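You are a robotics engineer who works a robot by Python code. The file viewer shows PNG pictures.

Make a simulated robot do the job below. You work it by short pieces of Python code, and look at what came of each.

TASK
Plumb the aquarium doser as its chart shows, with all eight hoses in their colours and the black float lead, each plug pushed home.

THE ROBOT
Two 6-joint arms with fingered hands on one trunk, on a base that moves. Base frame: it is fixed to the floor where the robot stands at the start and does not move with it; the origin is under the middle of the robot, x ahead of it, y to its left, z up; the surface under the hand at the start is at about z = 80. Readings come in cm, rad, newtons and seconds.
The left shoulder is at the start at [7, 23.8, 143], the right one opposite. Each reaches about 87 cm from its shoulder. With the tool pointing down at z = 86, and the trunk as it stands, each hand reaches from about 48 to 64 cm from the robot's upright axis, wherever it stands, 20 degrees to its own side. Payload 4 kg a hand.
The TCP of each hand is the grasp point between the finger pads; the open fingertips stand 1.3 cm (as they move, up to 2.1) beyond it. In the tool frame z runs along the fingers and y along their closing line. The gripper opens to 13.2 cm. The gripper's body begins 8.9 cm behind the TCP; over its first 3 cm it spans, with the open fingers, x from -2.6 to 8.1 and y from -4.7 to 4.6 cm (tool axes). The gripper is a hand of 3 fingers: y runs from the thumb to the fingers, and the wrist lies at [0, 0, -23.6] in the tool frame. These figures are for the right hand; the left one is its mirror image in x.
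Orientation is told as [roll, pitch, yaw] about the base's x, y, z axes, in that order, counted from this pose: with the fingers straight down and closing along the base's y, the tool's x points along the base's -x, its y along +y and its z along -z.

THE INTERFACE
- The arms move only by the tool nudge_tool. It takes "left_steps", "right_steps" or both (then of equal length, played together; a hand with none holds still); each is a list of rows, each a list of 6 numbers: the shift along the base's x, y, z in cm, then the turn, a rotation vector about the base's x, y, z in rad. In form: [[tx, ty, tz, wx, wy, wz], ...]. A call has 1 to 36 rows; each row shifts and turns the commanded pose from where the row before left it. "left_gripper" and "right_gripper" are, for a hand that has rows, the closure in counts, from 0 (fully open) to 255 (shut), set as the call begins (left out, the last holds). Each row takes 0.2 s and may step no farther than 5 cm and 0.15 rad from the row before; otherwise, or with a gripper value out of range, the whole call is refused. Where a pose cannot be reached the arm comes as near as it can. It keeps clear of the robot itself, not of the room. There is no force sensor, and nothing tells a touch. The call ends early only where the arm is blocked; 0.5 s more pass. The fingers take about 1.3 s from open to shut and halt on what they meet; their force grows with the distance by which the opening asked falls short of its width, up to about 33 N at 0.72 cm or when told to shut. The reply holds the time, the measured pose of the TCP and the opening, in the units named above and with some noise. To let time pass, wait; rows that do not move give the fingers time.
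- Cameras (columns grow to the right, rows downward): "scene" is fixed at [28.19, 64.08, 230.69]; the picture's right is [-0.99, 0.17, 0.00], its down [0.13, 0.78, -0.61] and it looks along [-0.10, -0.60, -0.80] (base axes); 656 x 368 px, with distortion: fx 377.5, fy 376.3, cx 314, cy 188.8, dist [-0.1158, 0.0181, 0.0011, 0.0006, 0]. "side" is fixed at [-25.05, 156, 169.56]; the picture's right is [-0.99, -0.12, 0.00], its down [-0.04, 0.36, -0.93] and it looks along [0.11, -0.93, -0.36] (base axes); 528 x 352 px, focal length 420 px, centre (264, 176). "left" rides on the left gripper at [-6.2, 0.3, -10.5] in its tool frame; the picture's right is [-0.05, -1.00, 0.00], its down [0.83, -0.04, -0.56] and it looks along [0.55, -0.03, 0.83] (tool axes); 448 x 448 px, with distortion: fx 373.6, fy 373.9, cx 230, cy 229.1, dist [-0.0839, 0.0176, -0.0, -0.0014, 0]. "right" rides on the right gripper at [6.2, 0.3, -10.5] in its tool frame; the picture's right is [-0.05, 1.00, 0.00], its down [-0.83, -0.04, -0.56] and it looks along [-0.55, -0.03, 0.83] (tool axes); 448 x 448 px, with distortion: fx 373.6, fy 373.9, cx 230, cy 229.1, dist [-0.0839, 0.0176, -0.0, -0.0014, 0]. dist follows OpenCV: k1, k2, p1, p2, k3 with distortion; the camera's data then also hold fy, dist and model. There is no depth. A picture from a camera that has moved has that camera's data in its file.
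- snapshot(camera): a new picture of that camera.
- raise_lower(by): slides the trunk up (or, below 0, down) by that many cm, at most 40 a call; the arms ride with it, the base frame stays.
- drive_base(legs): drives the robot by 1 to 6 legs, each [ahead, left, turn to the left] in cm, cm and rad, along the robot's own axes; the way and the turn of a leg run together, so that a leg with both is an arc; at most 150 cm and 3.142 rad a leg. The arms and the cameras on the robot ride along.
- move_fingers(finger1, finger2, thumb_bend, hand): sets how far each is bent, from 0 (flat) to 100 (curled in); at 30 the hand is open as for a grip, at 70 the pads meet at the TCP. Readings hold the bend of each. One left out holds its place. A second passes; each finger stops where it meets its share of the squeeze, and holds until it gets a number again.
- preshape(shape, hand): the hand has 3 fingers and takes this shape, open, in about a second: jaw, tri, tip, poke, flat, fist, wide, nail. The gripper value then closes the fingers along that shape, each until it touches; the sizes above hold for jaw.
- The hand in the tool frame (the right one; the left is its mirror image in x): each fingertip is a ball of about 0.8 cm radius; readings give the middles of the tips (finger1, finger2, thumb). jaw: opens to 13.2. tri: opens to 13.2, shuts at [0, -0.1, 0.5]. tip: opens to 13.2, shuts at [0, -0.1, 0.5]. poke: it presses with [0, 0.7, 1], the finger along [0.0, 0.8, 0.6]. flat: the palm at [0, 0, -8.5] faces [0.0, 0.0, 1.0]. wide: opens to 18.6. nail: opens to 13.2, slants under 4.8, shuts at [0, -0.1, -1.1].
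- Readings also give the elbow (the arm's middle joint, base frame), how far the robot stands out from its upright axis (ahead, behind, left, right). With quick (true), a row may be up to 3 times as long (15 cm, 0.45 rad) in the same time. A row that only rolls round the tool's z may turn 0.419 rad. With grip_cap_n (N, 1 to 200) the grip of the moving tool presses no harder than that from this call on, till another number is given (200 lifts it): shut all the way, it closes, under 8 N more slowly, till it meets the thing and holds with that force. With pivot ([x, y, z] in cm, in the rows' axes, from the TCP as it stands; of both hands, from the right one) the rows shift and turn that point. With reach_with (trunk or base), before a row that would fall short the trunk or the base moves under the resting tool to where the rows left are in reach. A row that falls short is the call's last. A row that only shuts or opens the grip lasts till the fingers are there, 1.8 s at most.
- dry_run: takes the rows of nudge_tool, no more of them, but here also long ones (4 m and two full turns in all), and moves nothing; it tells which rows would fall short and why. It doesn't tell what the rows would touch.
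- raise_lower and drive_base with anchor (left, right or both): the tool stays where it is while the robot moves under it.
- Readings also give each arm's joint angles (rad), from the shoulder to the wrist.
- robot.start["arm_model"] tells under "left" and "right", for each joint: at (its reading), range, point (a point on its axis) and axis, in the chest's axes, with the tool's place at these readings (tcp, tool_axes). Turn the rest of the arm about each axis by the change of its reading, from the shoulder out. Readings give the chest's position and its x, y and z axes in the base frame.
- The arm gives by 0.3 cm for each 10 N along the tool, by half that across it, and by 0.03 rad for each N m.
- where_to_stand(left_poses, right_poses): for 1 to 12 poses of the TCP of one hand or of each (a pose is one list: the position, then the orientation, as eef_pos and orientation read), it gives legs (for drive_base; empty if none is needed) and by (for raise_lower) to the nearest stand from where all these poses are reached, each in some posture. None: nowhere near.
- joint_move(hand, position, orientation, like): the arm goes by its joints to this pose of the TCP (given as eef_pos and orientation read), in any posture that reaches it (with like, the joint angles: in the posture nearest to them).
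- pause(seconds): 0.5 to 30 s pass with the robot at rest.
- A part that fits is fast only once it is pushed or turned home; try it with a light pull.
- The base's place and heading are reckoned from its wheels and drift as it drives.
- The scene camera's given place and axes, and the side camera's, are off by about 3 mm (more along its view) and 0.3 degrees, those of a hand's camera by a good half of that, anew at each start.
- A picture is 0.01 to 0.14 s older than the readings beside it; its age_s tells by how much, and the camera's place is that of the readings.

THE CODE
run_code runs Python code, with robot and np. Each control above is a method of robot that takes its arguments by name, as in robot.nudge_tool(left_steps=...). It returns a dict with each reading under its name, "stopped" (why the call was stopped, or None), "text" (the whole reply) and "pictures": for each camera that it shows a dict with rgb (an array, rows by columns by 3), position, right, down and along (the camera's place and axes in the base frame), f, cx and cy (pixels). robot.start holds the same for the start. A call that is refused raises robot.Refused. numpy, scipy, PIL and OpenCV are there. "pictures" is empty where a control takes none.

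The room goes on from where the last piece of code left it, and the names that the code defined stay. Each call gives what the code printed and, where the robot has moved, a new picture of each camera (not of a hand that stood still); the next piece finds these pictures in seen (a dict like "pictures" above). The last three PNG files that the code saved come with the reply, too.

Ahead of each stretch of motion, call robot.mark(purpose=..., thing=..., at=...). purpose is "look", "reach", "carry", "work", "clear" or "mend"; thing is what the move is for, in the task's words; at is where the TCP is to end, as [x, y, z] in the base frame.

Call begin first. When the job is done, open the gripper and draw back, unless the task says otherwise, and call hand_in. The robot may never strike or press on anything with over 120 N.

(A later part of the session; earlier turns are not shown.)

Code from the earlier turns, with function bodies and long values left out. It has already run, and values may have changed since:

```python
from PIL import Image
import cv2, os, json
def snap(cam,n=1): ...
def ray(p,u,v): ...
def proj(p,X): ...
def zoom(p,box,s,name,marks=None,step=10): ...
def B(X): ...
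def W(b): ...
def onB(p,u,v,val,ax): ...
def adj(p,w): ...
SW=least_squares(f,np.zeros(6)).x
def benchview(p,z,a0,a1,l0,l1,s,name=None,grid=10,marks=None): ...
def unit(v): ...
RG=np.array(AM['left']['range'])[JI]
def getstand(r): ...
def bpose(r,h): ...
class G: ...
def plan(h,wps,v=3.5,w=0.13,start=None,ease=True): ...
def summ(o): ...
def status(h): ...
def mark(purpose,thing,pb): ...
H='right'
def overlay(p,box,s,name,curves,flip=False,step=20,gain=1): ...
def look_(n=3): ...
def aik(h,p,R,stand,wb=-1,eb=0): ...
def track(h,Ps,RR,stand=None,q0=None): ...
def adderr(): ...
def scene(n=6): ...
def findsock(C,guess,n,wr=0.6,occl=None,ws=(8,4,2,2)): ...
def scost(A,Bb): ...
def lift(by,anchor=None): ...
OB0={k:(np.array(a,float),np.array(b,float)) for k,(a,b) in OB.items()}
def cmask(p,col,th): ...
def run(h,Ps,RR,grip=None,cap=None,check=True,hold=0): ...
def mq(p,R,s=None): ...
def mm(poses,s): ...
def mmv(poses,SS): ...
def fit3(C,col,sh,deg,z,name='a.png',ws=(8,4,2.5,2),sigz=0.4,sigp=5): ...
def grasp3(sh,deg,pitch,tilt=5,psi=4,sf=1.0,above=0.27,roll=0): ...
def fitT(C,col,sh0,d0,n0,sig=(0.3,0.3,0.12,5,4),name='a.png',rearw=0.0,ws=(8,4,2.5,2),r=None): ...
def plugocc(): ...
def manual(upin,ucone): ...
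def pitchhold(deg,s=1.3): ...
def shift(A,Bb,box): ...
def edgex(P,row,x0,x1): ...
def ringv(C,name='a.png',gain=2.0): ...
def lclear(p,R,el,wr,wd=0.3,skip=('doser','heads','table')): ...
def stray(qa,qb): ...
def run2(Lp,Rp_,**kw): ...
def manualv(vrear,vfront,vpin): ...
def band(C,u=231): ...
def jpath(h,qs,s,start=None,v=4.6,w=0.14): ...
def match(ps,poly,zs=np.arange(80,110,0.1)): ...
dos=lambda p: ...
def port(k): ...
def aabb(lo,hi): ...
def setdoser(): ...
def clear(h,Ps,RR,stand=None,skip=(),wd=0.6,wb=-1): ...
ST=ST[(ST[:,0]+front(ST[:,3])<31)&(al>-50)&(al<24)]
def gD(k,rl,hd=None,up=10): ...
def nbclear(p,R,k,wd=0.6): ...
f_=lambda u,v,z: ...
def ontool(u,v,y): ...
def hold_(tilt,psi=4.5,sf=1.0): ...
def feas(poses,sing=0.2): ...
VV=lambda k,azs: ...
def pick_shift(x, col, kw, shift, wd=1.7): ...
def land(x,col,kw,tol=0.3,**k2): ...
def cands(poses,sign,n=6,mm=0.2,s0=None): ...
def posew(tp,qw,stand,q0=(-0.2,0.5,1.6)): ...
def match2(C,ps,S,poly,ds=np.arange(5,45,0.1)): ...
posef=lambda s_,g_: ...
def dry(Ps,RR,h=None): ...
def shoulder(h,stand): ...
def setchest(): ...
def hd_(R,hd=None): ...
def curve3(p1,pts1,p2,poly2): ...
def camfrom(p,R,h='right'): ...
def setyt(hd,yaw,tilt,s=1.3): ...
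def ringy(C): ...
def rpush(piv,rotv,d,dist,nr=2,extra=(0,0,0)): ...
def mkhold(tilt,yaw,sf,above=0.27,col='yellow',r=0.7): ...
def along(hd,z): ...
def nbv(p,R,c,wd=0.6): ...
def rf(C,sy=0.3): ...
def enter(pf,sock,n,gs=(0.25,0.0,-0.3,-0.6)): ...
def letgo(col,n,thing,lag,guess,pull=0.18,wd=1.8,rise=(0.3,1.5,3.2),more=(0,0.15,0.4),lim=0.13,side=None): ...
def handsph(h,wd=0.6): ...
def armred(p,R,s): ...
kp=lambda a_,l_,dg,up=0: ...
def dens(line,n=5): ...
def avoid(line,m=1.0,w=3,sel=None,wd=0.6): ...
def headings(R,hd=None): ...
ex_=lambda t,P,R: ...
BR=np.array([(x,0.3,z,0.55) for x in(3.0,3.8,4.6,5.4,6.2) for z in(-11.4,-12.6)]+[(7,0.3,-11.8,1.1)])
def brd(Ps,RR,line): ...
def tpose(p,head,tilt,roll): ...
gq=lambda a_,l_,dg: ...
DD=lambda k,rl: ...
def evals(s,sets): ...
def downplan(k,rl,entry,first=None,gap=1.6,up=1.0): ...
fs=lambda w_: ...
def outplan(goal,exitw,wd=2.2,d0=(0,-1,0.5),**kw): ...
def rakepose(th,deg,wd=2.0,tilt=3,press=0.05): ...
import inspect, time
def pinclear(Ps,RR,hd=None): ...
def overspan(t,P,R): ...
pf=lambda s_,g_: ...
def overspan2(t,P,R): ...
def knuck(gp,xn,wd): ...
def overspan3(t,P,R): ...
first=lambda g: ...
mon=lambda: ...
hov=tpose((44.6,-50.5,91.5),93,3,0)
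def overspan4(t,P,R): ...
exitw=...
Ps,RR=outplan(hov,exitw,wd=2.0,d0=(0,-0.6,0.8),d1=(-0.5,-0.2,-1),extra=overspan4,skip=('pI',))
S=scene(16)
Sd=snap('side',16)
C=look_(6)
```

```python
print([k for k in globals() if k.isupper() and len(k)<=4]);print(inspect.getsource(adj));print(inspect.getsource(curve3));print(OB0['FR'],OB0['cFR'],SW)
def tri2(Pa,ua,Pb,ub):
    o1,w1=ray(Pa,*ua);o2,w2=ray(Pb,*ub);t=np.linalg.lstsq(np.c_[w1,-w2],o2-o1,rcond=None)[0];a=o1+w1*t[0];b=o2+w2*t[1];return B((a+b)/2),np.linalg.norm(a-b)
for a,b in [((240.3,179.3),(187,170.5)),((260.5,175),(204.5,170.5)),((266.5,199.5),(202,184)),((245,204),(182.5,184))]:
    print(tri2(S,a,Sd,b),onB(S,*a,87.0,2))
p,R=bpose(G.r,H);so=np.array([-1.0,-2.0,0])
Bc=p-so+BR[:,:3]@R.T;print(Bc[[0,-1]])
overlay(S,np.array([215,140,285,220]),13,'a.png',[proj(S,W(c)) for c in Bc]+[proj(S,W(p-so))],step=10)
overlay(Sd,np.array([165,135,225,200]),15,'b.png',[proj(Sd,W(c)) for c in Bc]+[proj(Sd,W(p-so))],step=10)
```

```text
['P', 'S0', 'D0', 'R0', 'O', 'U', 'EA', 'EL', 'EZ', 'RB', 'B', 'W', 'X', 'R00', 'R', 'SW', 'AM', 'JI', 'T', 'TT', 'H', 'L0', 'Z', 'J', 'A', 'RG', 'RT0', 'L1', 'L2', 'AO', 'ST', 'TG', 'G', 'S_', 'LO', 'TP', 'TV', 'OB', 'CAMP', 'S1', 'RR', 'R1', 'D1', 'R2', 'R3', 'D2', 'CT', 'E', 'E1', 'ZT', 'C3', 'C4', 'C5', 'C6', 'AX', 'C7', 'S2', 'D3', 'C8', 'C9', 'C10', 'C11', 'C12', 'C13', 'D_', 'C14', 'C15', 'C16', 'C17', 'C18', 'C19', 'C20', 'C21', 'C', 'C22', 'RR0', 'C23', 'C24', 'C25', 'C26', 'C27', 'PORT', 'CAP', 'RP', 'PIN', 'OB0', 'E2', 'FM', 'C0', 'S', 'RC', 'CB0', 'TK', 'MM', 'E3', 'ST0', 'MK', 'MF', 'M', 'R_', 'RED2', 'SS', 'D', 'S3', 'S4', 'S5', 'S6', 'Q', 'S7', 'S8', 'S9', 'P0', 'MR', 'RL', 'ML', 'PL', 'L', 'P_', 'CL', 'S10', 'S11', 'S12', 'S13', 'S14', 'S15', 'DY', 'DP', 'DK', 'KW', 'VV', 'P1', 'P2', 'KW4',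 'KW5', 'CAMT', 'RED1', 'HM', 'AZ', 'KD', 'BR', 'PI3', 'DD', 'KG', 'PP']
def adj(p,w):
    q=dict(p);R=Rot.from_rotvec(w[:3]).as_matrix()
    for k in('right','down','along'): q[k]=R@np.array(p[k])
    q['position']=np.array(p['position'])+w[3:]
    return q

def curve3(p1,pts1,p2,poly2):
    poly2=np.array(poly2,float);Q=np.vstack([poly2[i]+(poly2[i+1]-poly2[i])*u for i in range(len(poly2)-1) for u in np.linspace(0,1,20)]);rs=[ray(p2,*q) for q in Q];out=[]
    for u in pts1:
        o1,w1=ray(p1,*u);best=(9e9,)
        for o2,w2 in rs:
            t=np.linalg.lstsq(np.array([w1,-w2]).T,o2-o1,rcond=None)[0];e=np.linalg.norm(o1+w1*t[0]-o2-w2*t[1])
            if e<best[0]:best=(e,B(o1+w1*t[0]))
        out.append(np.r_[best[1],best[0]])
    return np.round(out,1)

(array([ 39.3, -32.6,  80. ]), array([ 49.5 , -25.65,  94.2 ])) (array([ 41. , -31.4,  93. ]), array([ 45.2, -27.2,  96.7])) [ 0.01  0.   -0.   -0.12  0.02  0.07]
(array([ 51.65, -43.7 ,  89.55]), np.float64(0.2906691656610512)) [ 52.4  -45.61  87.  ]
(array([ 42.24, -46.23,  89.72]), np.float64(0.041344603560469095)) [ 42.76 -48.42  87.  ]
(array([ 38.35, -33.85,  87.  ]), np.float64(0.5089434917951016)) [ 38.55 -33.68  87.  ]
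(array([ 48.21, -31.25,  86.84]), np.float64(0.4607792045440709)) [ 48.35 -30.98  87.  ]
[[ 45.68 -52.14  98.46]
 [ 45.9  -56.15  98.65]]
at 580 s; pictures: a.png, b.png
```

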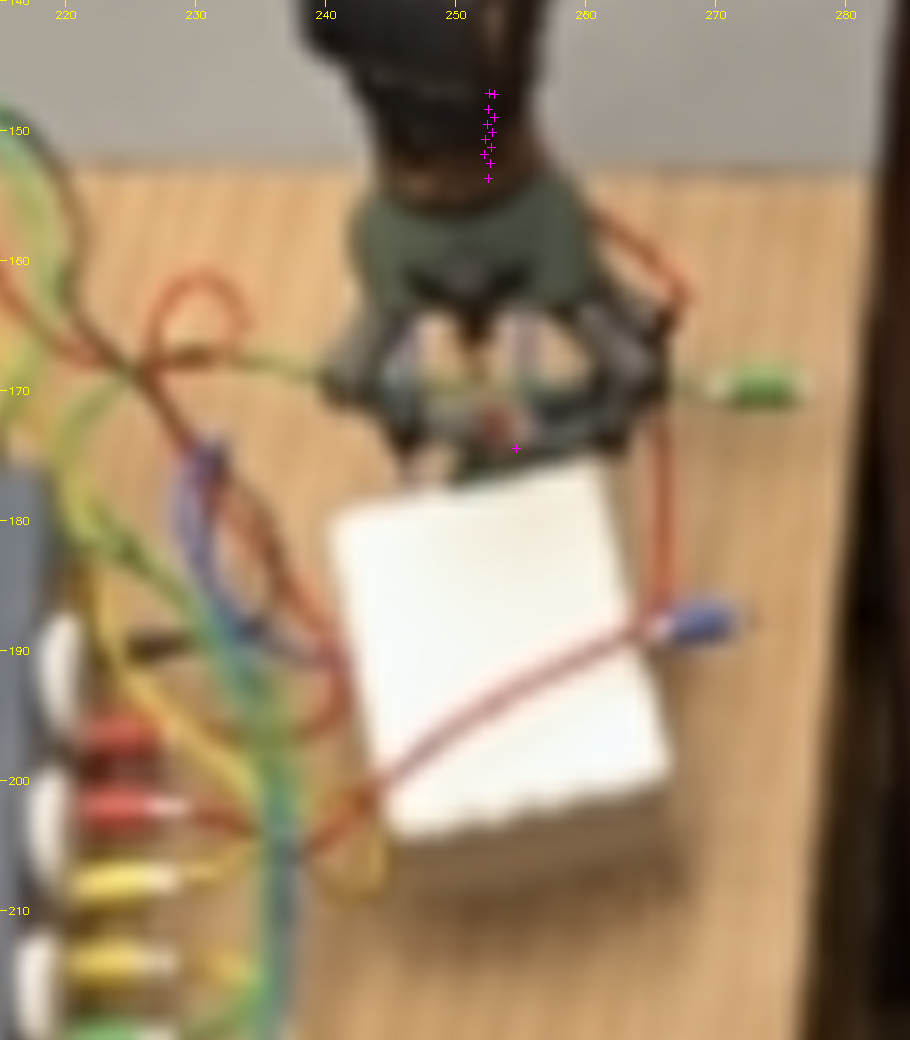

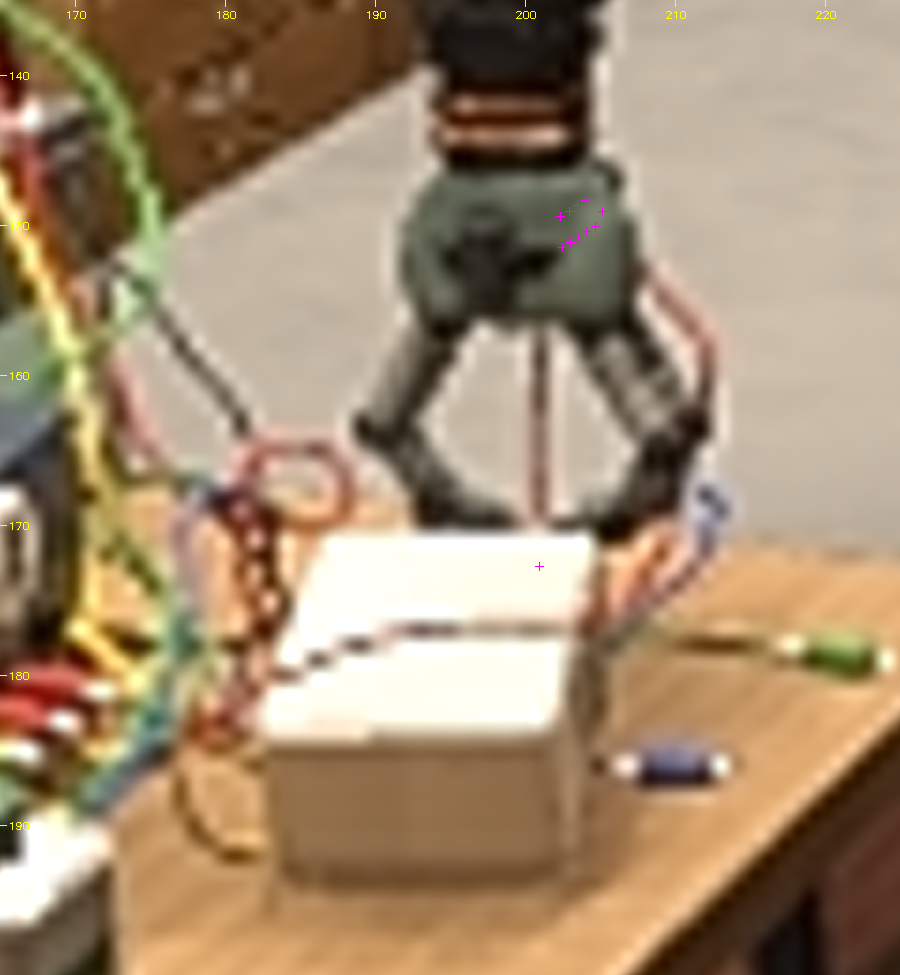

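```python
so=np.array([-1.5,-2.0,0])
# lying bottle as a box (odometry frame) from the four triangulated corners of its upper face
cA=np.array([51.65,-43.7,89.55]);cB=np.array([42.24,-46.23,89.72]);cC=np.array([38.45,-33.8,87.0]);cD=np.array([48.25,-31.15,86.9])
bz=unit((cA+cB-cC-cD)/2);bx=unit((cA+cD-cB-cC)/2);bx=unit(bx-bz*(bx@bz));by=np.cross(bz,bx)
print('axis',bz,'x',bx,'y',by,'len',np.linalg.norm((cA+cB-cC-cD)/2),'wid',np.linalg.norm((cA+cD-cB-cC)/2))
BOT=dict(o=(cC+cD)/2+so-by*3.5,R=np.c_[bx,by,bz]);print(BOT['o'])
def botd(Pw,Bt=None):
    Bt=Bt or BOT;Lc=(np.atleast_2d(Pw)-Bt['o'])@Bt['R']
    d1=np.linalg.norm(np.maximum(np.maximum(np.array([-5.1,-3.5,0])-Lc,Lc-[5.1,3.5,14.0]),0),axis=1)
    d2=np.hypot(np.maximum(np.hypot(Lc[:,0]+1.4,Lc[:,1])-2.2,0),np.maximum(np.abs(Lc[:,2]-15)-1.4,0))
    d3=np.hypot(np.maximum(np.hypot(Lc[:,0]+1.4,Lc[:,1])-0.7,0),np.maximum(np.abs(Lc[:,2]-18.2)-2,0))
    return np.c_[d1,d2,d3]
def botclear(Ps,RR,wd=1.85,Bt=None):
    L=handsph(H,wd);return np.round([(botd(p+G.off+L[:,:3]@R.T,Bt)-L[:,3:]).min(0) for p,R in zip(Ps,RR)],1)
p,R=G.cmd[H];print(botclear([p],[R]))
print('ring by hand cam',findsock(C,BOT['o']+BOT['R']@[-1.4,0,16.3],bz,wr=1)[0] if False else B(ray(C,213,199)[0]+ray(C,213,199)[1]*14.4),BOT['o']+BOT['R']@[-1.4,0,16.3])
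pv=np.array([4.5,0.3,-12.]);piv=p+R@pv
def tipped(t,sh): 
    R_=tpose((0,0,0),93,t,0)[1];return piv+np.array(sh)-R_@pv,R_
wps=[tipped(4,(0,-0.3,1.8)),tipped(25,(0.5,-1,2.2)),tipped(55,(1,-1,1.0)),tipped(85,(1,0,-0.5))]
Ps,RR=plan(H,wps,v=2.0,w=0.12);o=track(H,Ps,RR);print(summ(o),clear(H,Ps,RR,skip=('pI','FR','cFR'),wd=1.85));print(botclear(Ps,RR).T);print(np.round(Ps,1).tolist());print(np.array([a[0] for a in o])[::2].round(2))
```

```text
axis [ 0.27 -0.94  0.2 ] x [ 0.96  0.27 -0.02] y [-0.04  0.2   0.98] len 13.271524027028699 wid 9.948987385658905
[ 41.99 -35.17  83.52]
[[-0.5 -0.5  0.6]]
ring by hand cam [ 45.4  -49.67  85.19] [ 45.06 -50.89  86.84]
rows 14 minmargin -1.00@0 maxstep 0.38 endq [-0.91  1.05  1.32  0.02  1.34 -1.02] elbowz 131 {'sp1': (2.4, 0, 17)}
[[-0.1  0.8  1.5  2.   2.4  3.2  4.2  5.1  6.1  7.1  8.1  9.1  9.2  8.9]
 [ 0.2  1.5  2.1  2.8  3.6  4.6  5.5  6.4  7.4  8.4  9.4  8.8  8.3  8.1]
 [ 1.5  2.8  3.6  4.3  5.2  6.3  7.3  8.3  9.3  8.9  8.5  7.8  7.2  7. ]]
[[44.6, -50.6, 88.2], [44.6, -50.4, 89.6], [44.7, -49.3, 90.6], [44.8, -48.0, 91.5], [44.9, -47.1, 92.4], [45.0, -46.2, 93.4], [45.1, -45.4, 94.5], [45.2, -44.7, 95.5], [45.2, -44.2, 96.6], [45.2, -43.9, 97.7], [45.2, -43.6, 98.8], [45.2, -43.4, 100.0], [45.2, -43.3, 101.1], [45.2, -43.3, 101.7]]
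[[-1.2   1.57  1.9   0.85 -0.43 -1.65]
 [-1.24  1.57  1.91  0.78 -0.22 -1.59]
 [-1.29  1.57  1.85  0.66  0.1  -1.49]
 [-1.35  1.57  1.76  0.67  0.44 -1.51]
 [-1.41  1.57  1.63  0.65  0.81 -1.48]
 [-1.19  1.32  1.49  0.28  1.04 -1.21]
 [-0.95  1.09  1.35  0.04  1.28 -1.04]]
at 580 s; pictures: none, as the robot has not moved
```

```python
print(RG if 'RG' in globals() else None)
def bgrasp(Bt,phi,s=10.5,flip=False,yo=0.0):
    bx_,by_,bz_=Bt['R'].T;f=np.radians(phi);z=-(np.cos(f)*by_+np.sin(f)*bz_)
    y=-bx_ if not flip else bx_;x=np.cross(y,z)
    return Bt['o']+bz_*s+by_*yo,np.c_[x,y,z]
UP=dict(o=np.array([44.4,-29.1,80.0])+so*[0.6,1,0],R=np.eye(3))
print(R,bgrasp(BOT,0)[1])
def tipped(t,sh,h=93):
    R_=tpose((0,0,0),h,t,0)[1];return piv+np.array(sh)-R_@pv,R_
un=[tipped(3,(0,0,2.5)),tipped(30,(0,0,2)),tipped(60,(0,0,1)),tipped(90,(0,0,0)),tipped(105,(0,2,1))]
def best(poses,k=4,sing=0.3):
    M=feas(poses,sing);c=scost(getstand(G.r),ST)[0];i=np.where(M>0.15)[0]
    if len(i)==0: j=M.argmax();print(' none; best',ST[j],M[j].round(2));return M
    for j in i[np.argsort(c[i]+100*np.clip(0.3-M[i],0,1))][:k]: print('  ',ST[j],M[j].round(2),c[j].round(0),[np.round(aik(H,p_,R_,ST[j],-1)[0],2).tolist() for p_,R_ in (poses[0],poses[-1])])
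    return M
print('unhook');Mu=best(un)
for flip in (False,True):
    for phi in (35,50,65):
        print(flip,phi);best([bgrasp(BOT,phi,flip=flip),bgrasp(UP,phi,flip=flip)],k=2)
```

```text
[[-1.15  2.97]
 [-0.4   2.57]
 [ 0.03  2.51]
 [-2.86  2.86]
 [-2.01  2.01]
 [-3.    3.  ]]
[[ 0.05 -1.   -0.  ]
 [-1.   -0.05  0.05]
 [-0.05 -0.   -1.  ]] [[ 0.27 -0.96  0.04]
 [-0.94 -0.27 -0.2 ]
 [ 0.2   0.02 -0.98]]
unhook
   [ -8.  -28.  144.    0.5] 0.16 27.0 [[-0.29, 0.78, 1.74, 0.79, -1.37, -2.58], [-0.2, 0.74, 1.05, 2.7, -1.67, 2.58]]
   [  0.  -25.  144.    0.4] 0.17 32.0 [[-0.45, 0.77, 1.91, 0.72, -1.35, -2.56], [-0.36, 0.75, 1.25, 2.69, -1.64, 2.54]]
   [ -2.  -25.  144.    0.4] 0.16 32.0 [[-0.38, 0.75, 1.86, 0.73, -1.38, -2.6], [-0.28, 0.73, 1.18, 2.66, -1.67, 2.58]]
   [ -2.  -58.  144.    0.8] 0.25 44.0 [[-0.17, 0.16, 1.88, 0.18, -1.66, -2.34], [-0.4, 0.44, 1.59, 2.61, -1.03, 2.47]]
False 35
   [-14.  -13.  144.    0.5] 0.19 37.0 [[0.04, 0.83, 0.87, 1.32, -1.32, 2.69], [0.33, 0.03, 1.01, -0.83, -1.81, -2.66]]
   [-12.  -13.  144.    0.5] 0.17 36.0 [[-0.08, 0.87, 0.99, 1.39, -1.27, 2.74], [0.26, 0.01, 1.11, -0.85, -1.84, -2.67]]
False 50
   [-12.  -34.  149.    0.8] 0.2 40.0 [[-0.24, 0.75, 0.94, 1.76, -1.08, 2.7], [0.36, 0.04, 0.95, -0.46, -1.81, -2.36]]
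   [ -8.  -25.  149.    0.7] 0.17 37.0 [[-0.3, 0.78, 0.92, 1.81, -1.13, 2.56], [0.12, 0.02, 1.27, -0.53, -1.84, -2.47]]
False 65
   [ -4.  -31.  149.    0.8] 0.15 18.0 [[-0.36, 0.7, 0.79, 2.12, -1.23, 2.32], [-0.06, 0.06, 1.59, -0.26, -1.83, -2.37]]
   [ -4. -25. 144.   1.] 0.16 27.0 [[-0.79, 0.82, 0.8, 2.66, -1.28, 2.08], [-0.47, 0.6, 1.98, 0.37, -1.85, -1.92]]
True 35
   [-14.  -13.  144.    0.5] 0.19 37.0 [[0.04, 0.83, 0.87, 1.32, -1.32, -0.45], [0.33, 0.03, 1.01, -0.83, -1.81, 0.48]]
   [-12.  -13.  144.    0.5] 0.17 36.0 [[-0.08, 0.87, 0.99, 1.39, -1.27, -0.4], [0.26, 0.01, 1.11, -0.85, -1.84, 0.47]]
True 50
   [-12.  -34.  149.    0.8] 0.2 40.0 [[-0.24, 0.75, 0.94, 1.76, -1.08, -0.44], [0.36, 0.04, 0.95, -0.46, -1.81, 0.79]]
   [ -8.  -25.  149.    0.7] 0.17 37.0 [[-0.3, 0.78, 0.92, 1.81, -1.13, -0.58], [0.12, 0.02, 1.27, -0.53, -1.84, 0.67]]
True 65
   [ -4.  -31.  149.    0.8] 0.15 18.0 [[-0.36, 0.7, 0.79, 2.12, -1.23, -0.82], [-0.06, 0.06, 1.59, -0.26, -1.83, 0.77]]
   [ -4. -25. 144.   1.] 0.16 27.0 [[-0.79, 0.82, 0.8, 2.66, -1.28, -1.06], [-0.47, 0.6, 1.98, 0.37, -1.85, 1.22]]
at 580 s; pictures: none, as the robot has not moved
```

```python
p,R=G.cmd[H];st=getstand(G.r)
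for dh in (3.0,5.0):
  for hh in (0,-15):
    st2=st+[0,0,dh,0];p2=p+[0,0,3.0];piv=p2+R@pv
    wps=[tipped(5,(0,-0.3,0),60),tipped(12,(-0.5,-0.5,-0.3),25),tipped(35,(-1,-0.5,-1),hh+3),tipped(70,(-1,-0.5,-2),hh),tipped(100,(-0.5,-0.5,-2.5),hh)]
    Ps,RR=plan(H,wps,v=2.2,w=0.13,start=(p2,R))
    Q=np.array([np.r_[aik(H,a,b,st2,-1)[0],aik(H,a,b,st2,-1)[1]] for a,b in zip(Ps,RR)]);print(dh,hh,len(Ps));print(Q[::3].round(2),Q[-1].round(2))
print(clear(H,Ps,RR,st2,skip=('pI','FR','cFR'),wd=1.85));print(botclear(Ps,RR).T);print(np.round(Ps[::2],1).tolist())
```

```text
3.0 0 24
[[-1.05  1.36  1.86  0.95 -0.59 -1.88  0.1 ]
 [-1.09  1.43  1.83  0.97 -0.49 -1.47  0.07]
 [-1.22  1.57  1.81  0.71 -0.33 -0.73 -1.  ]
 [-1.25  1.57  1.8   0.35 -0.33 -0.03 -1.  ]
 [-1.36  1.57  1.86 -0.35 -0.61  0.87 -1.  ]
 [-1.25  1.29  1.89 -0.6  -0.86  0.88 -0.1 ]
 [-1.1   0.94  1.84 -1.05 -1.    0.85  0.05]
 [-0.97  0.69  1.69 -1.54 -1.15  0.99  0.19]] [-0.9   0.62  1.61 -1.73 -1.27  1.07  0.25]
3.0 -15 25
[[-1.05  1.36  1.86  0.95 -0.59 -1.87  0.1 ]
 [-1.09  1.43  1.82  0.97 -0.49 -1.46  0.06]
 [-1.22  1.57  1.81  0.69 -0.32 -0.7  -1.  ]
 [-1.26  1.57  1.81  0.28 -0.34  0.07 -1.  ]
 [-1.35  1.57  1.86 -0.19 -0.6   0.82 -1.  ]
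 [-1.31  1.46  1.9  -0.25 -0.88  1.01 -0.16]
 [-1.09  1.    1.89 -0.67 -1.1   0.76  0.07]
 [-0.95  0.71  1.79 -1.17 -1.23  0.78  0.2 ]
 [-0.85  0.57  1.64 -1.54 -1.37  0.88  0.3 ]] [-0.85  0.57  1.64 -1.54 -1.37  0.88  0.3 ]
5.0 0 24
[[-0.9   1.13  1.8   0.94 -0.74 -2.09  0.26]
 [-0.9   1.17  1.76  0.97 -0.68 -1.73  0.25]
 [-0.95  1.22  1.74  0.93 -0.56 -1.29  0.2 ]
 [-1.03  1.29  1.74  0.74 -0.45 -0.7   0.12]
 [-1.16  1.29  1.79 -0.16 -0.5   0.39 -0.  ]
 [-1.11  1.08  1.82 -0.62 -0.74  0.67  0.05]
 [-1.02  0.83  1.76 -1.13 -0.92  0.83  0.13]
 [-0.9   0.63  1.61 -1.62 -1.11  1.03  0.25]] [-0.84  0.56  1.52 -1.8  -1.24  1.11  0.31]
5.0 -15 25
[[-0.9   1.14  1.8   0.94 -0.74 -2.09  0.26]
 [-0.9   1.17  1.76  0.97 -0.68 -1.72  0.25]
 [-0.96  1.23  1.74  0.92 -0.55 -1.26  0.2 ]
 [-1.04  1.29  1.74  0.67 -0.44 -0.61  0.11]
 [-1.14  1.29  1.79  0.01 -0.54  0.32  0.01]
 [-1.1   1.16  1.83 -0.23 -0.8   0.64  0.05]
 [-1.    0.88  1.82 -0.73 -1.02  0.69  0.15]
 [-0.89  0.64  1.7  -1.24 -1.17  0.8   0.26]
 [-0.79  0.52  1.55 -1.59 -1.34  0.93  0.36]] [-0.79  0.52  1.55 -1.59 -1.34  0.93  0.36]
{'sp1': (1.5, 7, 16), 'blk': (3.5, 6, 16)}
[[1.1 1.2 1.4 1.6 1.7 1.9 2.1 2.5 3.  3.5 4.2 5.1 6.1 7.1 8.  8.6 9.3 9.6 9.4 9.2 9.  9.  9.  9.1 9.2]
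 [1.9 1.8 1.7 1.7 1.8 2.  2.2 2.4 2.7 3.1 3.7 4.5 5.6 6.8 8.  9.  9.7 9.8 9.6 9.2 8.8 8.5 8.3 8.3 8.3]
 [3.1 2.9 2.8 2.7 2.8 2.8 2.9 3.1 3.3 3.6 3.9 4.4 5.3 6.2 7.2 8.2 9.1 9.7 9.5 9.3 8.8 8.4 8.  7.9 7.8]]
[[45.0, -50.5, 90.0], [46.3, -50.8, 90.1], [47.6, -51.3, 90.2], [48.8, -52.0, 90.3], [50.0, -53.0, 90.5], [51.2, -54.5, 90.9], [52.4, -56.5, 91.8], [53.5, -58.3, 93.1], [54.6, -59.1, 94.9], [55.6, -59.6, 97.8], [55.8, -59.7, 100.7], [55.4, -59.6, 103.6], [54.7, -59.3, 105.8]]
at 580 s; pictures: none, as the robot has not moved
```

```python
p,R=G.cmd[H];st2=st+[0,0,5.8,0];piv=p+R@pv;print(piv)
hh=-12
wps=[tipped(3,(0,0,2.4),90),tipped(5,(-0.3,0.8,2.7),62),tipped(10,(-1,3,2.6),28),tipped(33,(-1.5,5,1.8),hh+6),tipped(70,(-1.5,5.5,0.5),hh),tipped(100,(-1,5.5,0),hh)]
Ps,RR=plan(H,wps,v=2.2,w=0.13)
Q=np.array([np.r_[aik(H,a,b,st2,-1)[0],aik(H,a,b,st2,-1)[1]] for a,b in zip(Ps,RR)]);print(len(Ps));print(Q[::2].round(2),Q[-1].round(2))
print(clear(H,Ps,RR,st2,skip=('pI','FR','cFR'),wd=1.85));print(botclear(Ps,RR).T);print(np.round(Ps[::2],1).tolist())
print('green/yellow spans',curve3(S,[(221,181),(219,174),(223,167),(228,185),(232,192)],Sd,[(177,184),(177,178),(174,174),(172,168),(171,160)]))
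```

```text
[ 44.57 -55.63  98.75]
26
[[-0.79  0.98  1.72  0.89 -0.83 -2.26  0.36]
 [-0.83  1.05  1.75  0.92 -0.78 -2.01  0.32]
 [-0.82  1.06  1.74  0.93 -0.76 -1.77  0.34]
 [-0.82  1.07  1.74  0.89 -0.72 -1.49  0.33]
 [-0.83  1.07  1.74  0.82 -0.69 -1.19  0.33]
 [-0.84  1.06  1.77  0.66 -0.67 -0.83  0.31]
 [-0.89  1.04  1.81  0.33 -0.65 -0.37  0.26]
 [-0.9   1.    1.84  0.05 -0.73  0.01  0.25]
 [-0.88  0.88  1.86 -0.27 -0.84  0.23  0.27]
 [-0.86  0.73  1.85 -0.65 -0.92  0.37  0.29]
 [-0.81  0.59  1.8  -1.02 -1.    0.51  0.34]
 [-0.76  0.47  1.7  -1.39 -1.08  0.68  0.39]
 [-0.7   0.39  1.57 -1.69 -1.22  0.83  0.45]] [-0.69  0.38  1.54 -1.75 -1.26  0.86  0.46]
{'sp1': (1.6, 8, 16), 'blk': (3.7, 7, 16)}
[[0.  0.7 0.8 0.8 0.9 1.  1.1 1.2 1.3 1.4 1.4 1.6 2.  2.5 3.1 3.9 4.6 5.7 6.8 6.9 6.6 6.2 5.9 5.7 5.7 5.8]
 [0.5 1.4 1.4 1.2 1.2 1.3 1.4 1.6 1.9 2.3 2.7 3.2 3.9 4.7 5.6 6.5 7.4 8.5 8.5 8.2 8.  7.5 7.  6.7 6.6 6.6]
 [1.8 2.7 2.7 2.6 2.6 2.8 2.9 3.1 3.4 3.8 4.2 4.7 5.3 6.  6.8 7.6 8.3 9.3 9.8 9.6 9.4 8.9 8.5 8.1 7.9 7.9]]
[[44.7, -50.5, 88.5], [45.5, -50.4, 89.7], [46.8, -50.1, 89.8], [47.9, -50.0, 90.0], [48.8, -49.9, 90.2], [49.9, -49.9, 90.4], [51.3, -50.6, 91.2], [52.7, -51.6, 92.3], [53.8, -52.3, 93.8], [54.9, -52.8, 96.2], [55.5, -53.1, 99.0], [55.3, -53.0, 101.7], [54.6, -52.8, 104.6]]
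green/yellow spans [[ 60.7 -41.7  90.5   1.1]
 [ 63.  -47.7  88.4   0. ]
 [ 65.1 -61.1  78.    2.6]
 [ 58.3 -43.1  85.7   0. ]
 [ 52.2 -29.2  98.8   0. ]]
at 580 s; pictures: none, as the robot has not moved
```

```python
mark('mend','red hose caught on the hand',Ps[-1])
lift(5.7,anchor='right')
Ps,RR=plan(H,wps,v=2.2,w=0.13);o=track(H,Ps,RR);print(summ(o))
if dry(Ps,RR):
    run(H,Ps[:18],RR[:18]);status(H);PP=(Ps[18:],RR[18:])
def views(sb=(205,115,295,225),db=(155,120,235,200),n=10):
    global S,Sd,C
    S=scene(n);overlay(S,np.array(sb),min(900/(sb[2]-sb[0]),1000/(sb[3]-sb[1])),'a.png',[],step=10)
    Sd=snap('side',n);overlay(Sd,np.array(db),min(950/(db[2]-db[0]),950/(db[3]-db[1])),'b.png',[],step=10)
    C=look_(4)
views()
```

```text
t=581.5 right [ 44.74 -50.54  87.26] err [ 0.14 -0.04  0.26] [-0.002, 0.013, -0.0] w 1.84 q [-0.73  0.91  1.67  0.89 -0.87 -2.37] tips [[1.29, 1.7, -1.05], [-1.19, 1.68, -1.05], [0.0, -1.79, -1.21]]
[ -4.43 -29.22 149.19   0.76]
rows 26 minmargin 0.25@14 maxstep 0.23 endq [-0.69  0.38  1.55 -1.75 -1.26  0.86] elbowz 124
t=585.6 right [ 54.46 -52.49  95.25] err [0.05 0.07 0.35] [0.013, -0.001, 0.007] w 1.81 q [-0.88  0.82  1.87 -0.46 -0.87  0.32] tips [[1.29, 1.7, -1.05], [-1.27, 1.78, -1.02], [0.0, -1.79, -1.21]]
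at 586 s; pictures: scene, right, left, side, a.png, b.png
```

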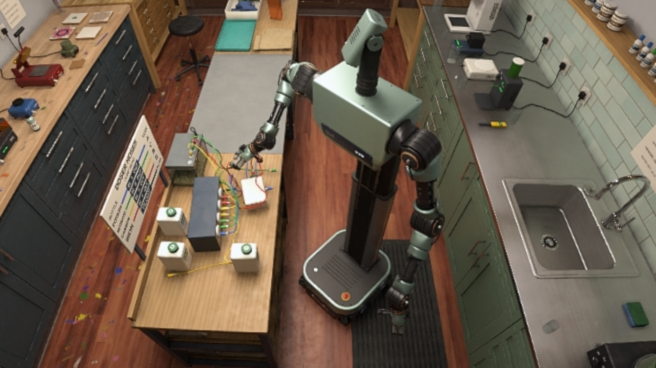

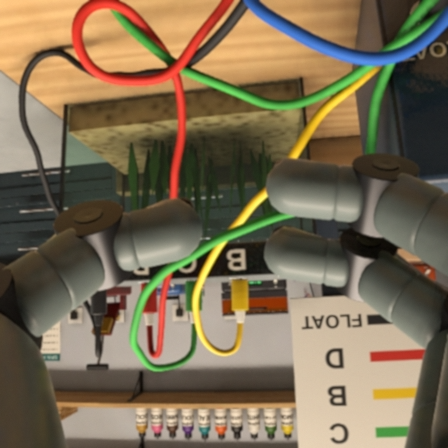

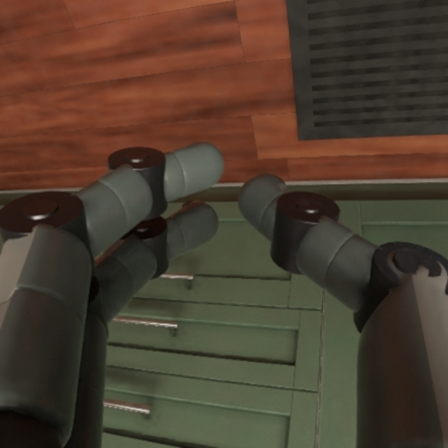

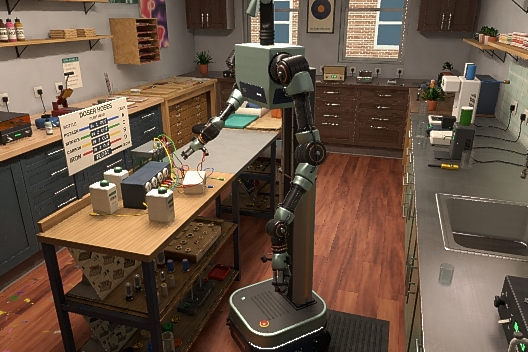

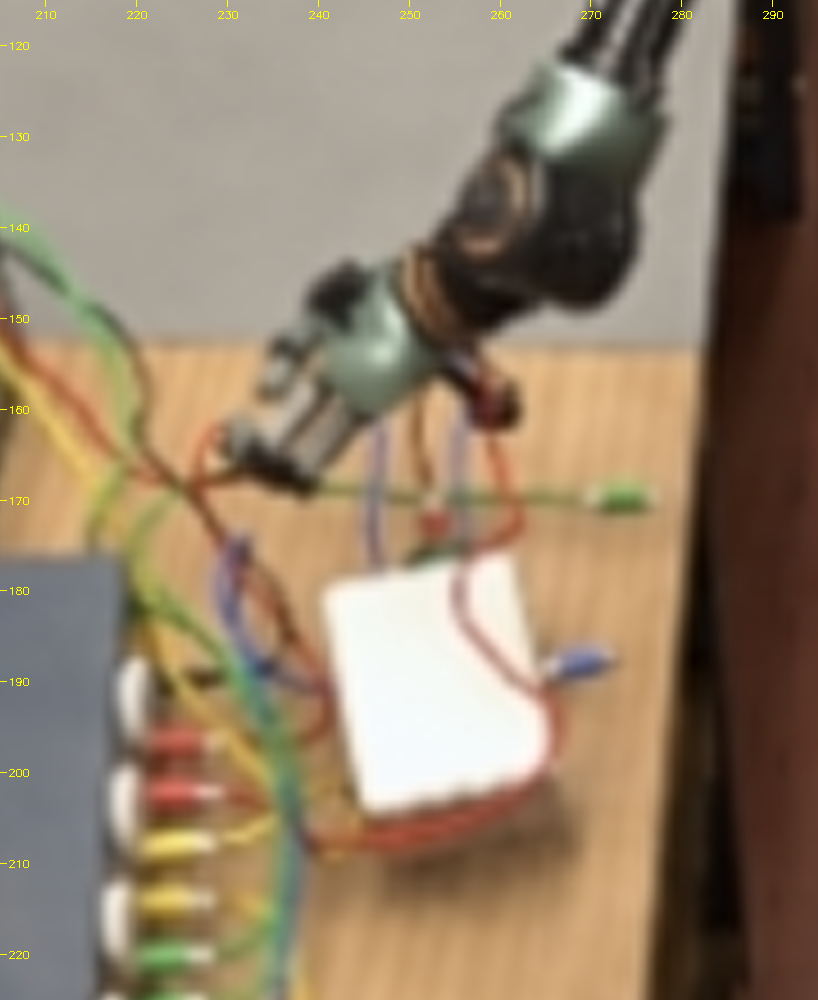

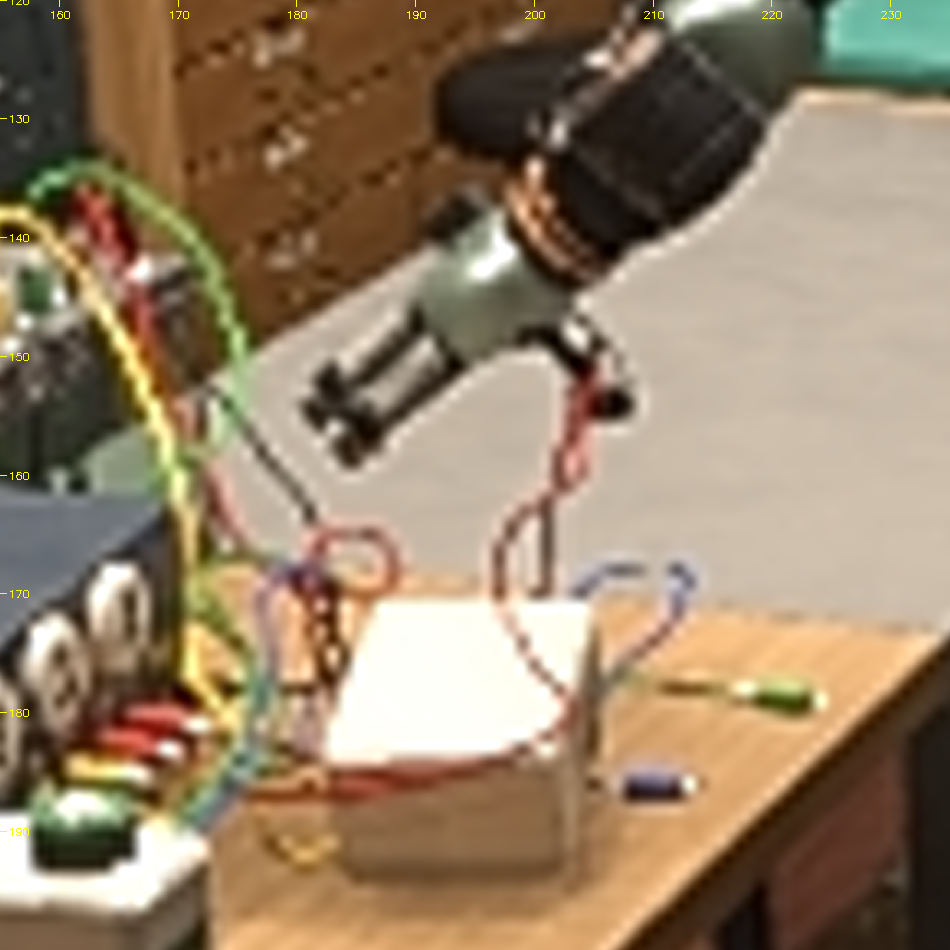

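```python
if dry(*PP):
    run(H,*PP);status(H)
views()
```

```text
t=587.6 right [ 54.26 -52.89 105.44] err [-0.04 -0.17  0.18] [0.001, 0.007, 0.004] w 1.81 q [-0.7   0.39  1.56 -1.74 -1.25  0.86] tips [[1.29, 1.7, -1.05], [-1.27, 1.78, -1.02], [0.0, -1.79, -1.21]]
at 588 s; pictures: scene, right, side, a.png, b.png
```

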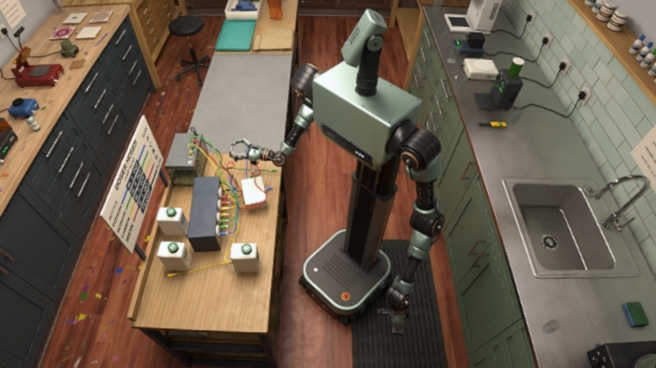

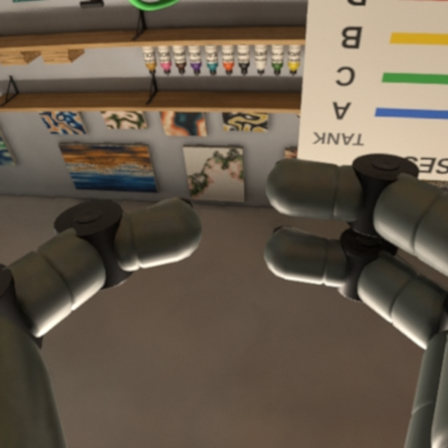

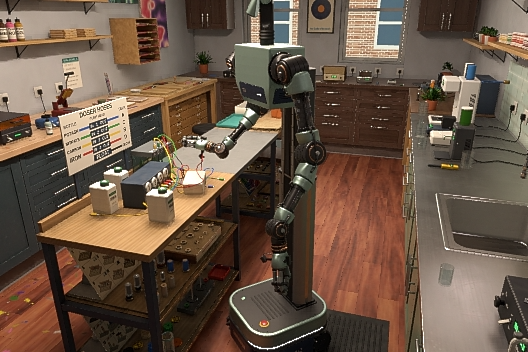

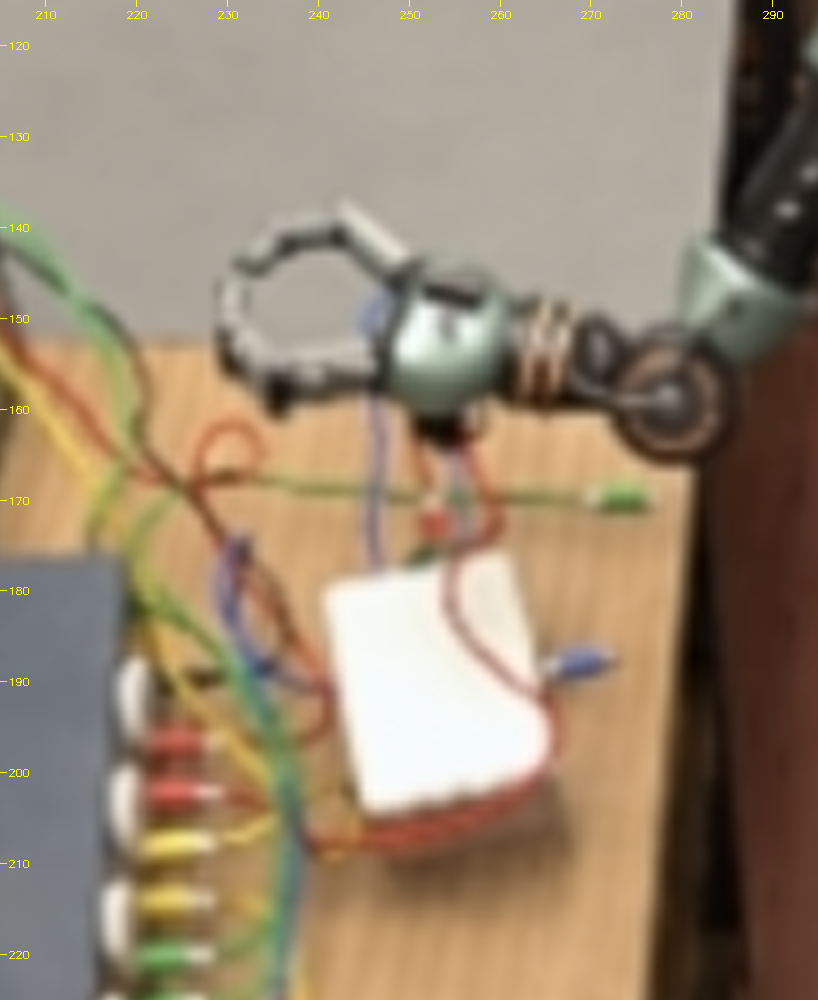

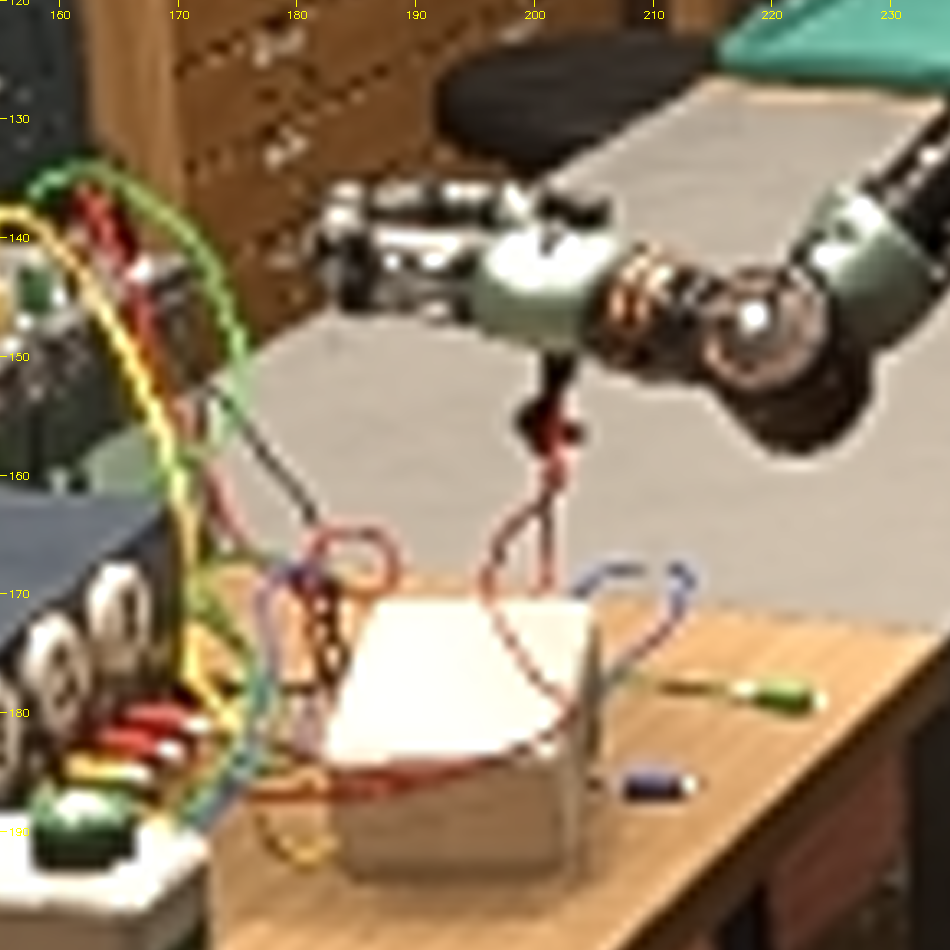

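```python
p,R=G.cmd[H];pv=np.array([7,0.3,-11.8]);piv=p+R@pv;print(piv)
wps=[tipped(118,(0.3,0,-0.3),hh),tipped(135,(1.5,0,0),hh),tipped(137,(4.5,0,1.5),hh)]
Ps,RR=plan(H,wps,v=2.6,w=0.13);o=track(H,Ps,RR);print(summ(o));print(np.array([a[0] for a in o]).round(2))
print(clear(H,Ps,RR,skip=('pI','FR','cFR'),wd=1.85));print(botclear(Ps,RR).T);print(np.round(Ps,1).tolist())
if min(a[1] for a in o)>0.1 and dry(Ps,RR):
    run(H,Ps,RR);status(H);views()
```

```text
[ 44.19 -50.26  96.32]
rows 7 minmargin 0.19@5 maxstep 0.13 endq [-0.4   0.33  1.07 -2.19 -1.81  1.11] elbowz 120
[[-0.67  0.36  1.5  -1.83 -1.31  0.9 ]
 [-0.63  0.32  1.41 -1.95 -1.42  0.97]
 [-0.57  0.3   1.31 -2.05 -1.54  1.03]
 [-0.52  0.28  1.2  -2.13 -1.67  1.07]
 [-0.45  0.28  1.09 -2.19 -1.79  1.12]
 [-0.42  0.31  1.07 -2.2  -1.82  1.11]
 [-0.4   0.33  1.07 -2.19 -1.81  1.11]]
{}
[[5.6 5.5 5.4 5.2 3.7 2.1 1.2]
 [6.4 6.2 6.1 6.  6.2 5.1 4.1]
 [7.8 7.5 7.4 7.3 7.4 7.2 6.2]]
[[53.6, -52.6, 105.9], [52.4, -52.3, 106.9], [51.3, -52.0, 107.8], [50.0, -51.6, 108.6], [49.0, -51.3, 109.4], [50.1, -51.2, 110.5], [51.5, -51.2, 111.2]]
t=589.4 right [ 51.55 -51.14 111.53] err [0.06 0.02 0.31] [-0.006, 0.004, 0.006] w 1.81 q [-0.41  0.34  1.09 -2.19 -1.8   1.1 ] tips [[1.29, 1.7, -1.05], [-1.27, 1.78, -1.02], [0.0, -1.79, -1.21]]
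at 589 s; pictures: scene, right, side, a.png, b.png
```

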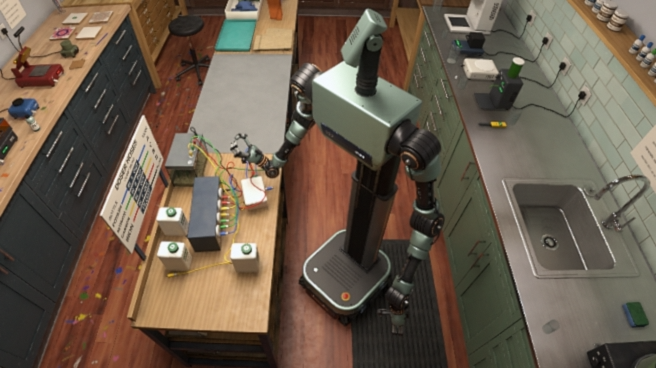

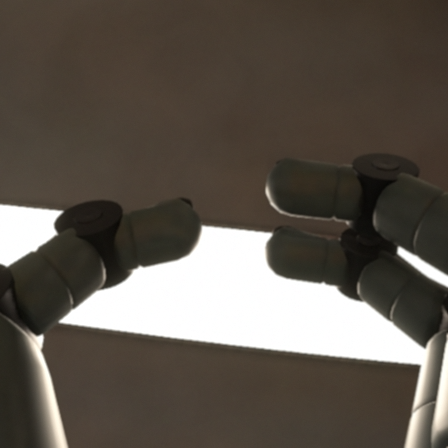

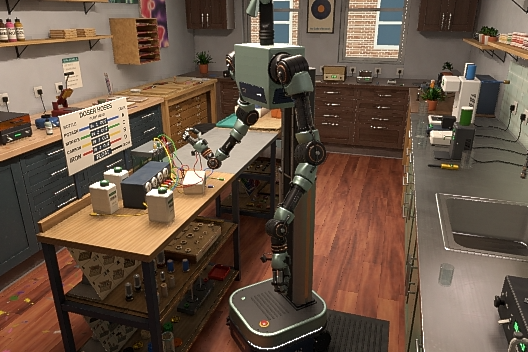

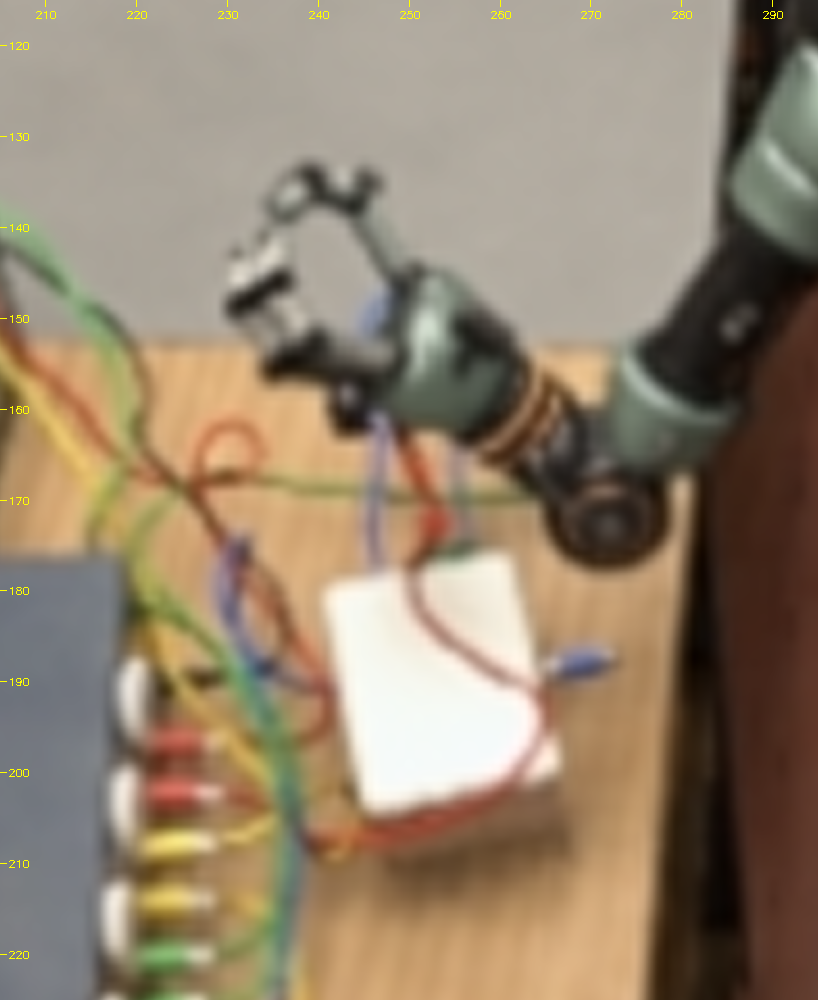

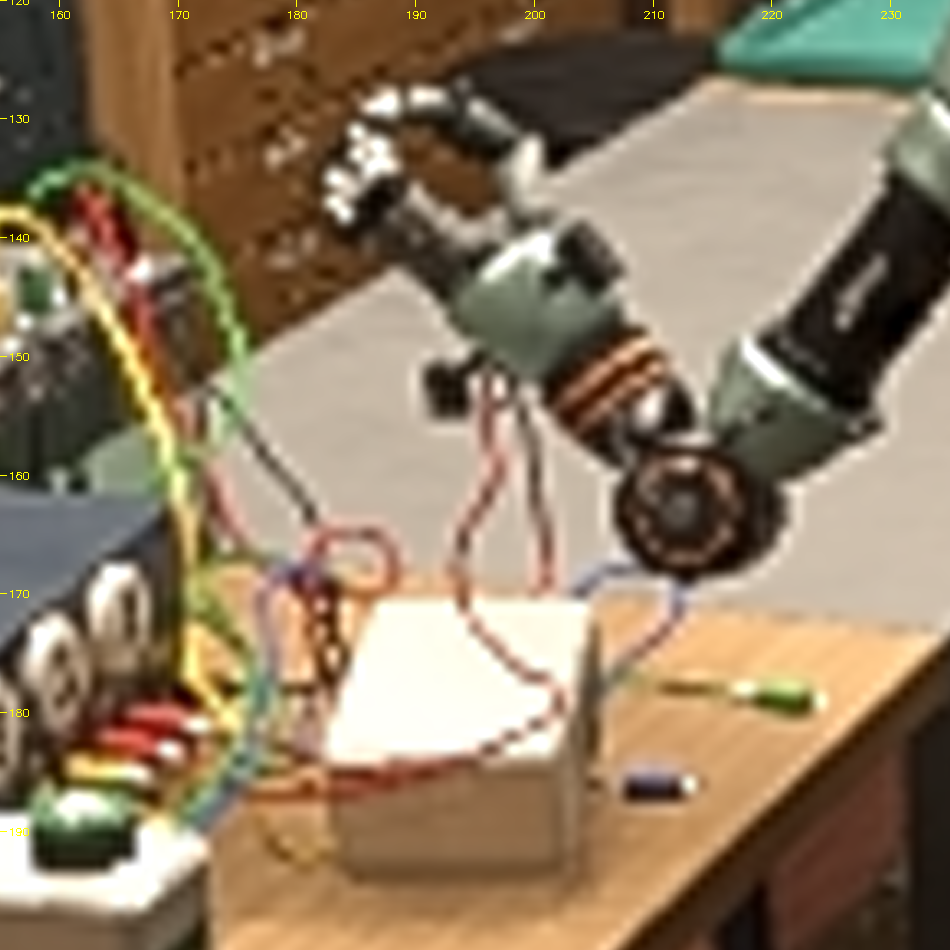

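```python
Sd=snap('side',30);S=scene(30)
def sharp(img,k=1.2,s=1.0):
    f=img.astype(np.float32);return np.clip(f+k*(f-cv2.GaussianBlur(f,(0,0),s)),0,255).astype(np.uint8)
def gam(img,g=0.6): return (255*(img/255.)**g).astype(np.uint8)
im=zoom(gam(Sd['rgb'],0.7),(186,140,210,164),38,None,step=2);Image.fromarray(im).save('a.png')
nn=cv2.resize(gam(Sd['rgb'],0.7)[140:164,186:210],None,fx=38,fy=38,interpolation=cv2.INTER_NEAREST);Image.fromarray(nn).save('b.png')
a=zoom(gam(Sd['rgb']),(262,250,302,300),14,None,step=5);b=zoom(gam(S['rgb']),(372,290,422,340),14,None,step=5);Image.fromarray(np.hstack([a,b])).save('c.png')
p,R=bpose(G.r,H)
for t in [(0,0,0),(6.2,0.3,-10.5),(7,0.3,-11.8),(3,0.3,-11.8),(3,0.3,-13.3),(6.8,0.3,-13.3)]: print(t,proj(Sd,W(p-so+R@t)),proj(S,W(p-so+R@t)))
```

```text
(0, 0, 0) [186.33 128.79] [231.72 138.76]
(6.2, 0.3, -10.5) [191.37 150.66] [241.11 157.89]
(7, 0.3, -11.8) [192.   153.35] [242.19 160.1 ]
(3, 0.3, -11.8) [195.96 149.36] [247.31 157.22]
(3, 0.3, -13.3) [197.6  151.56] [249.73 159.12]
(6.8, 0.3, -13.3) [193.82 155.33] [244.85 161.82]
at 589 s; pictures: a.png, b.png, c.png
```

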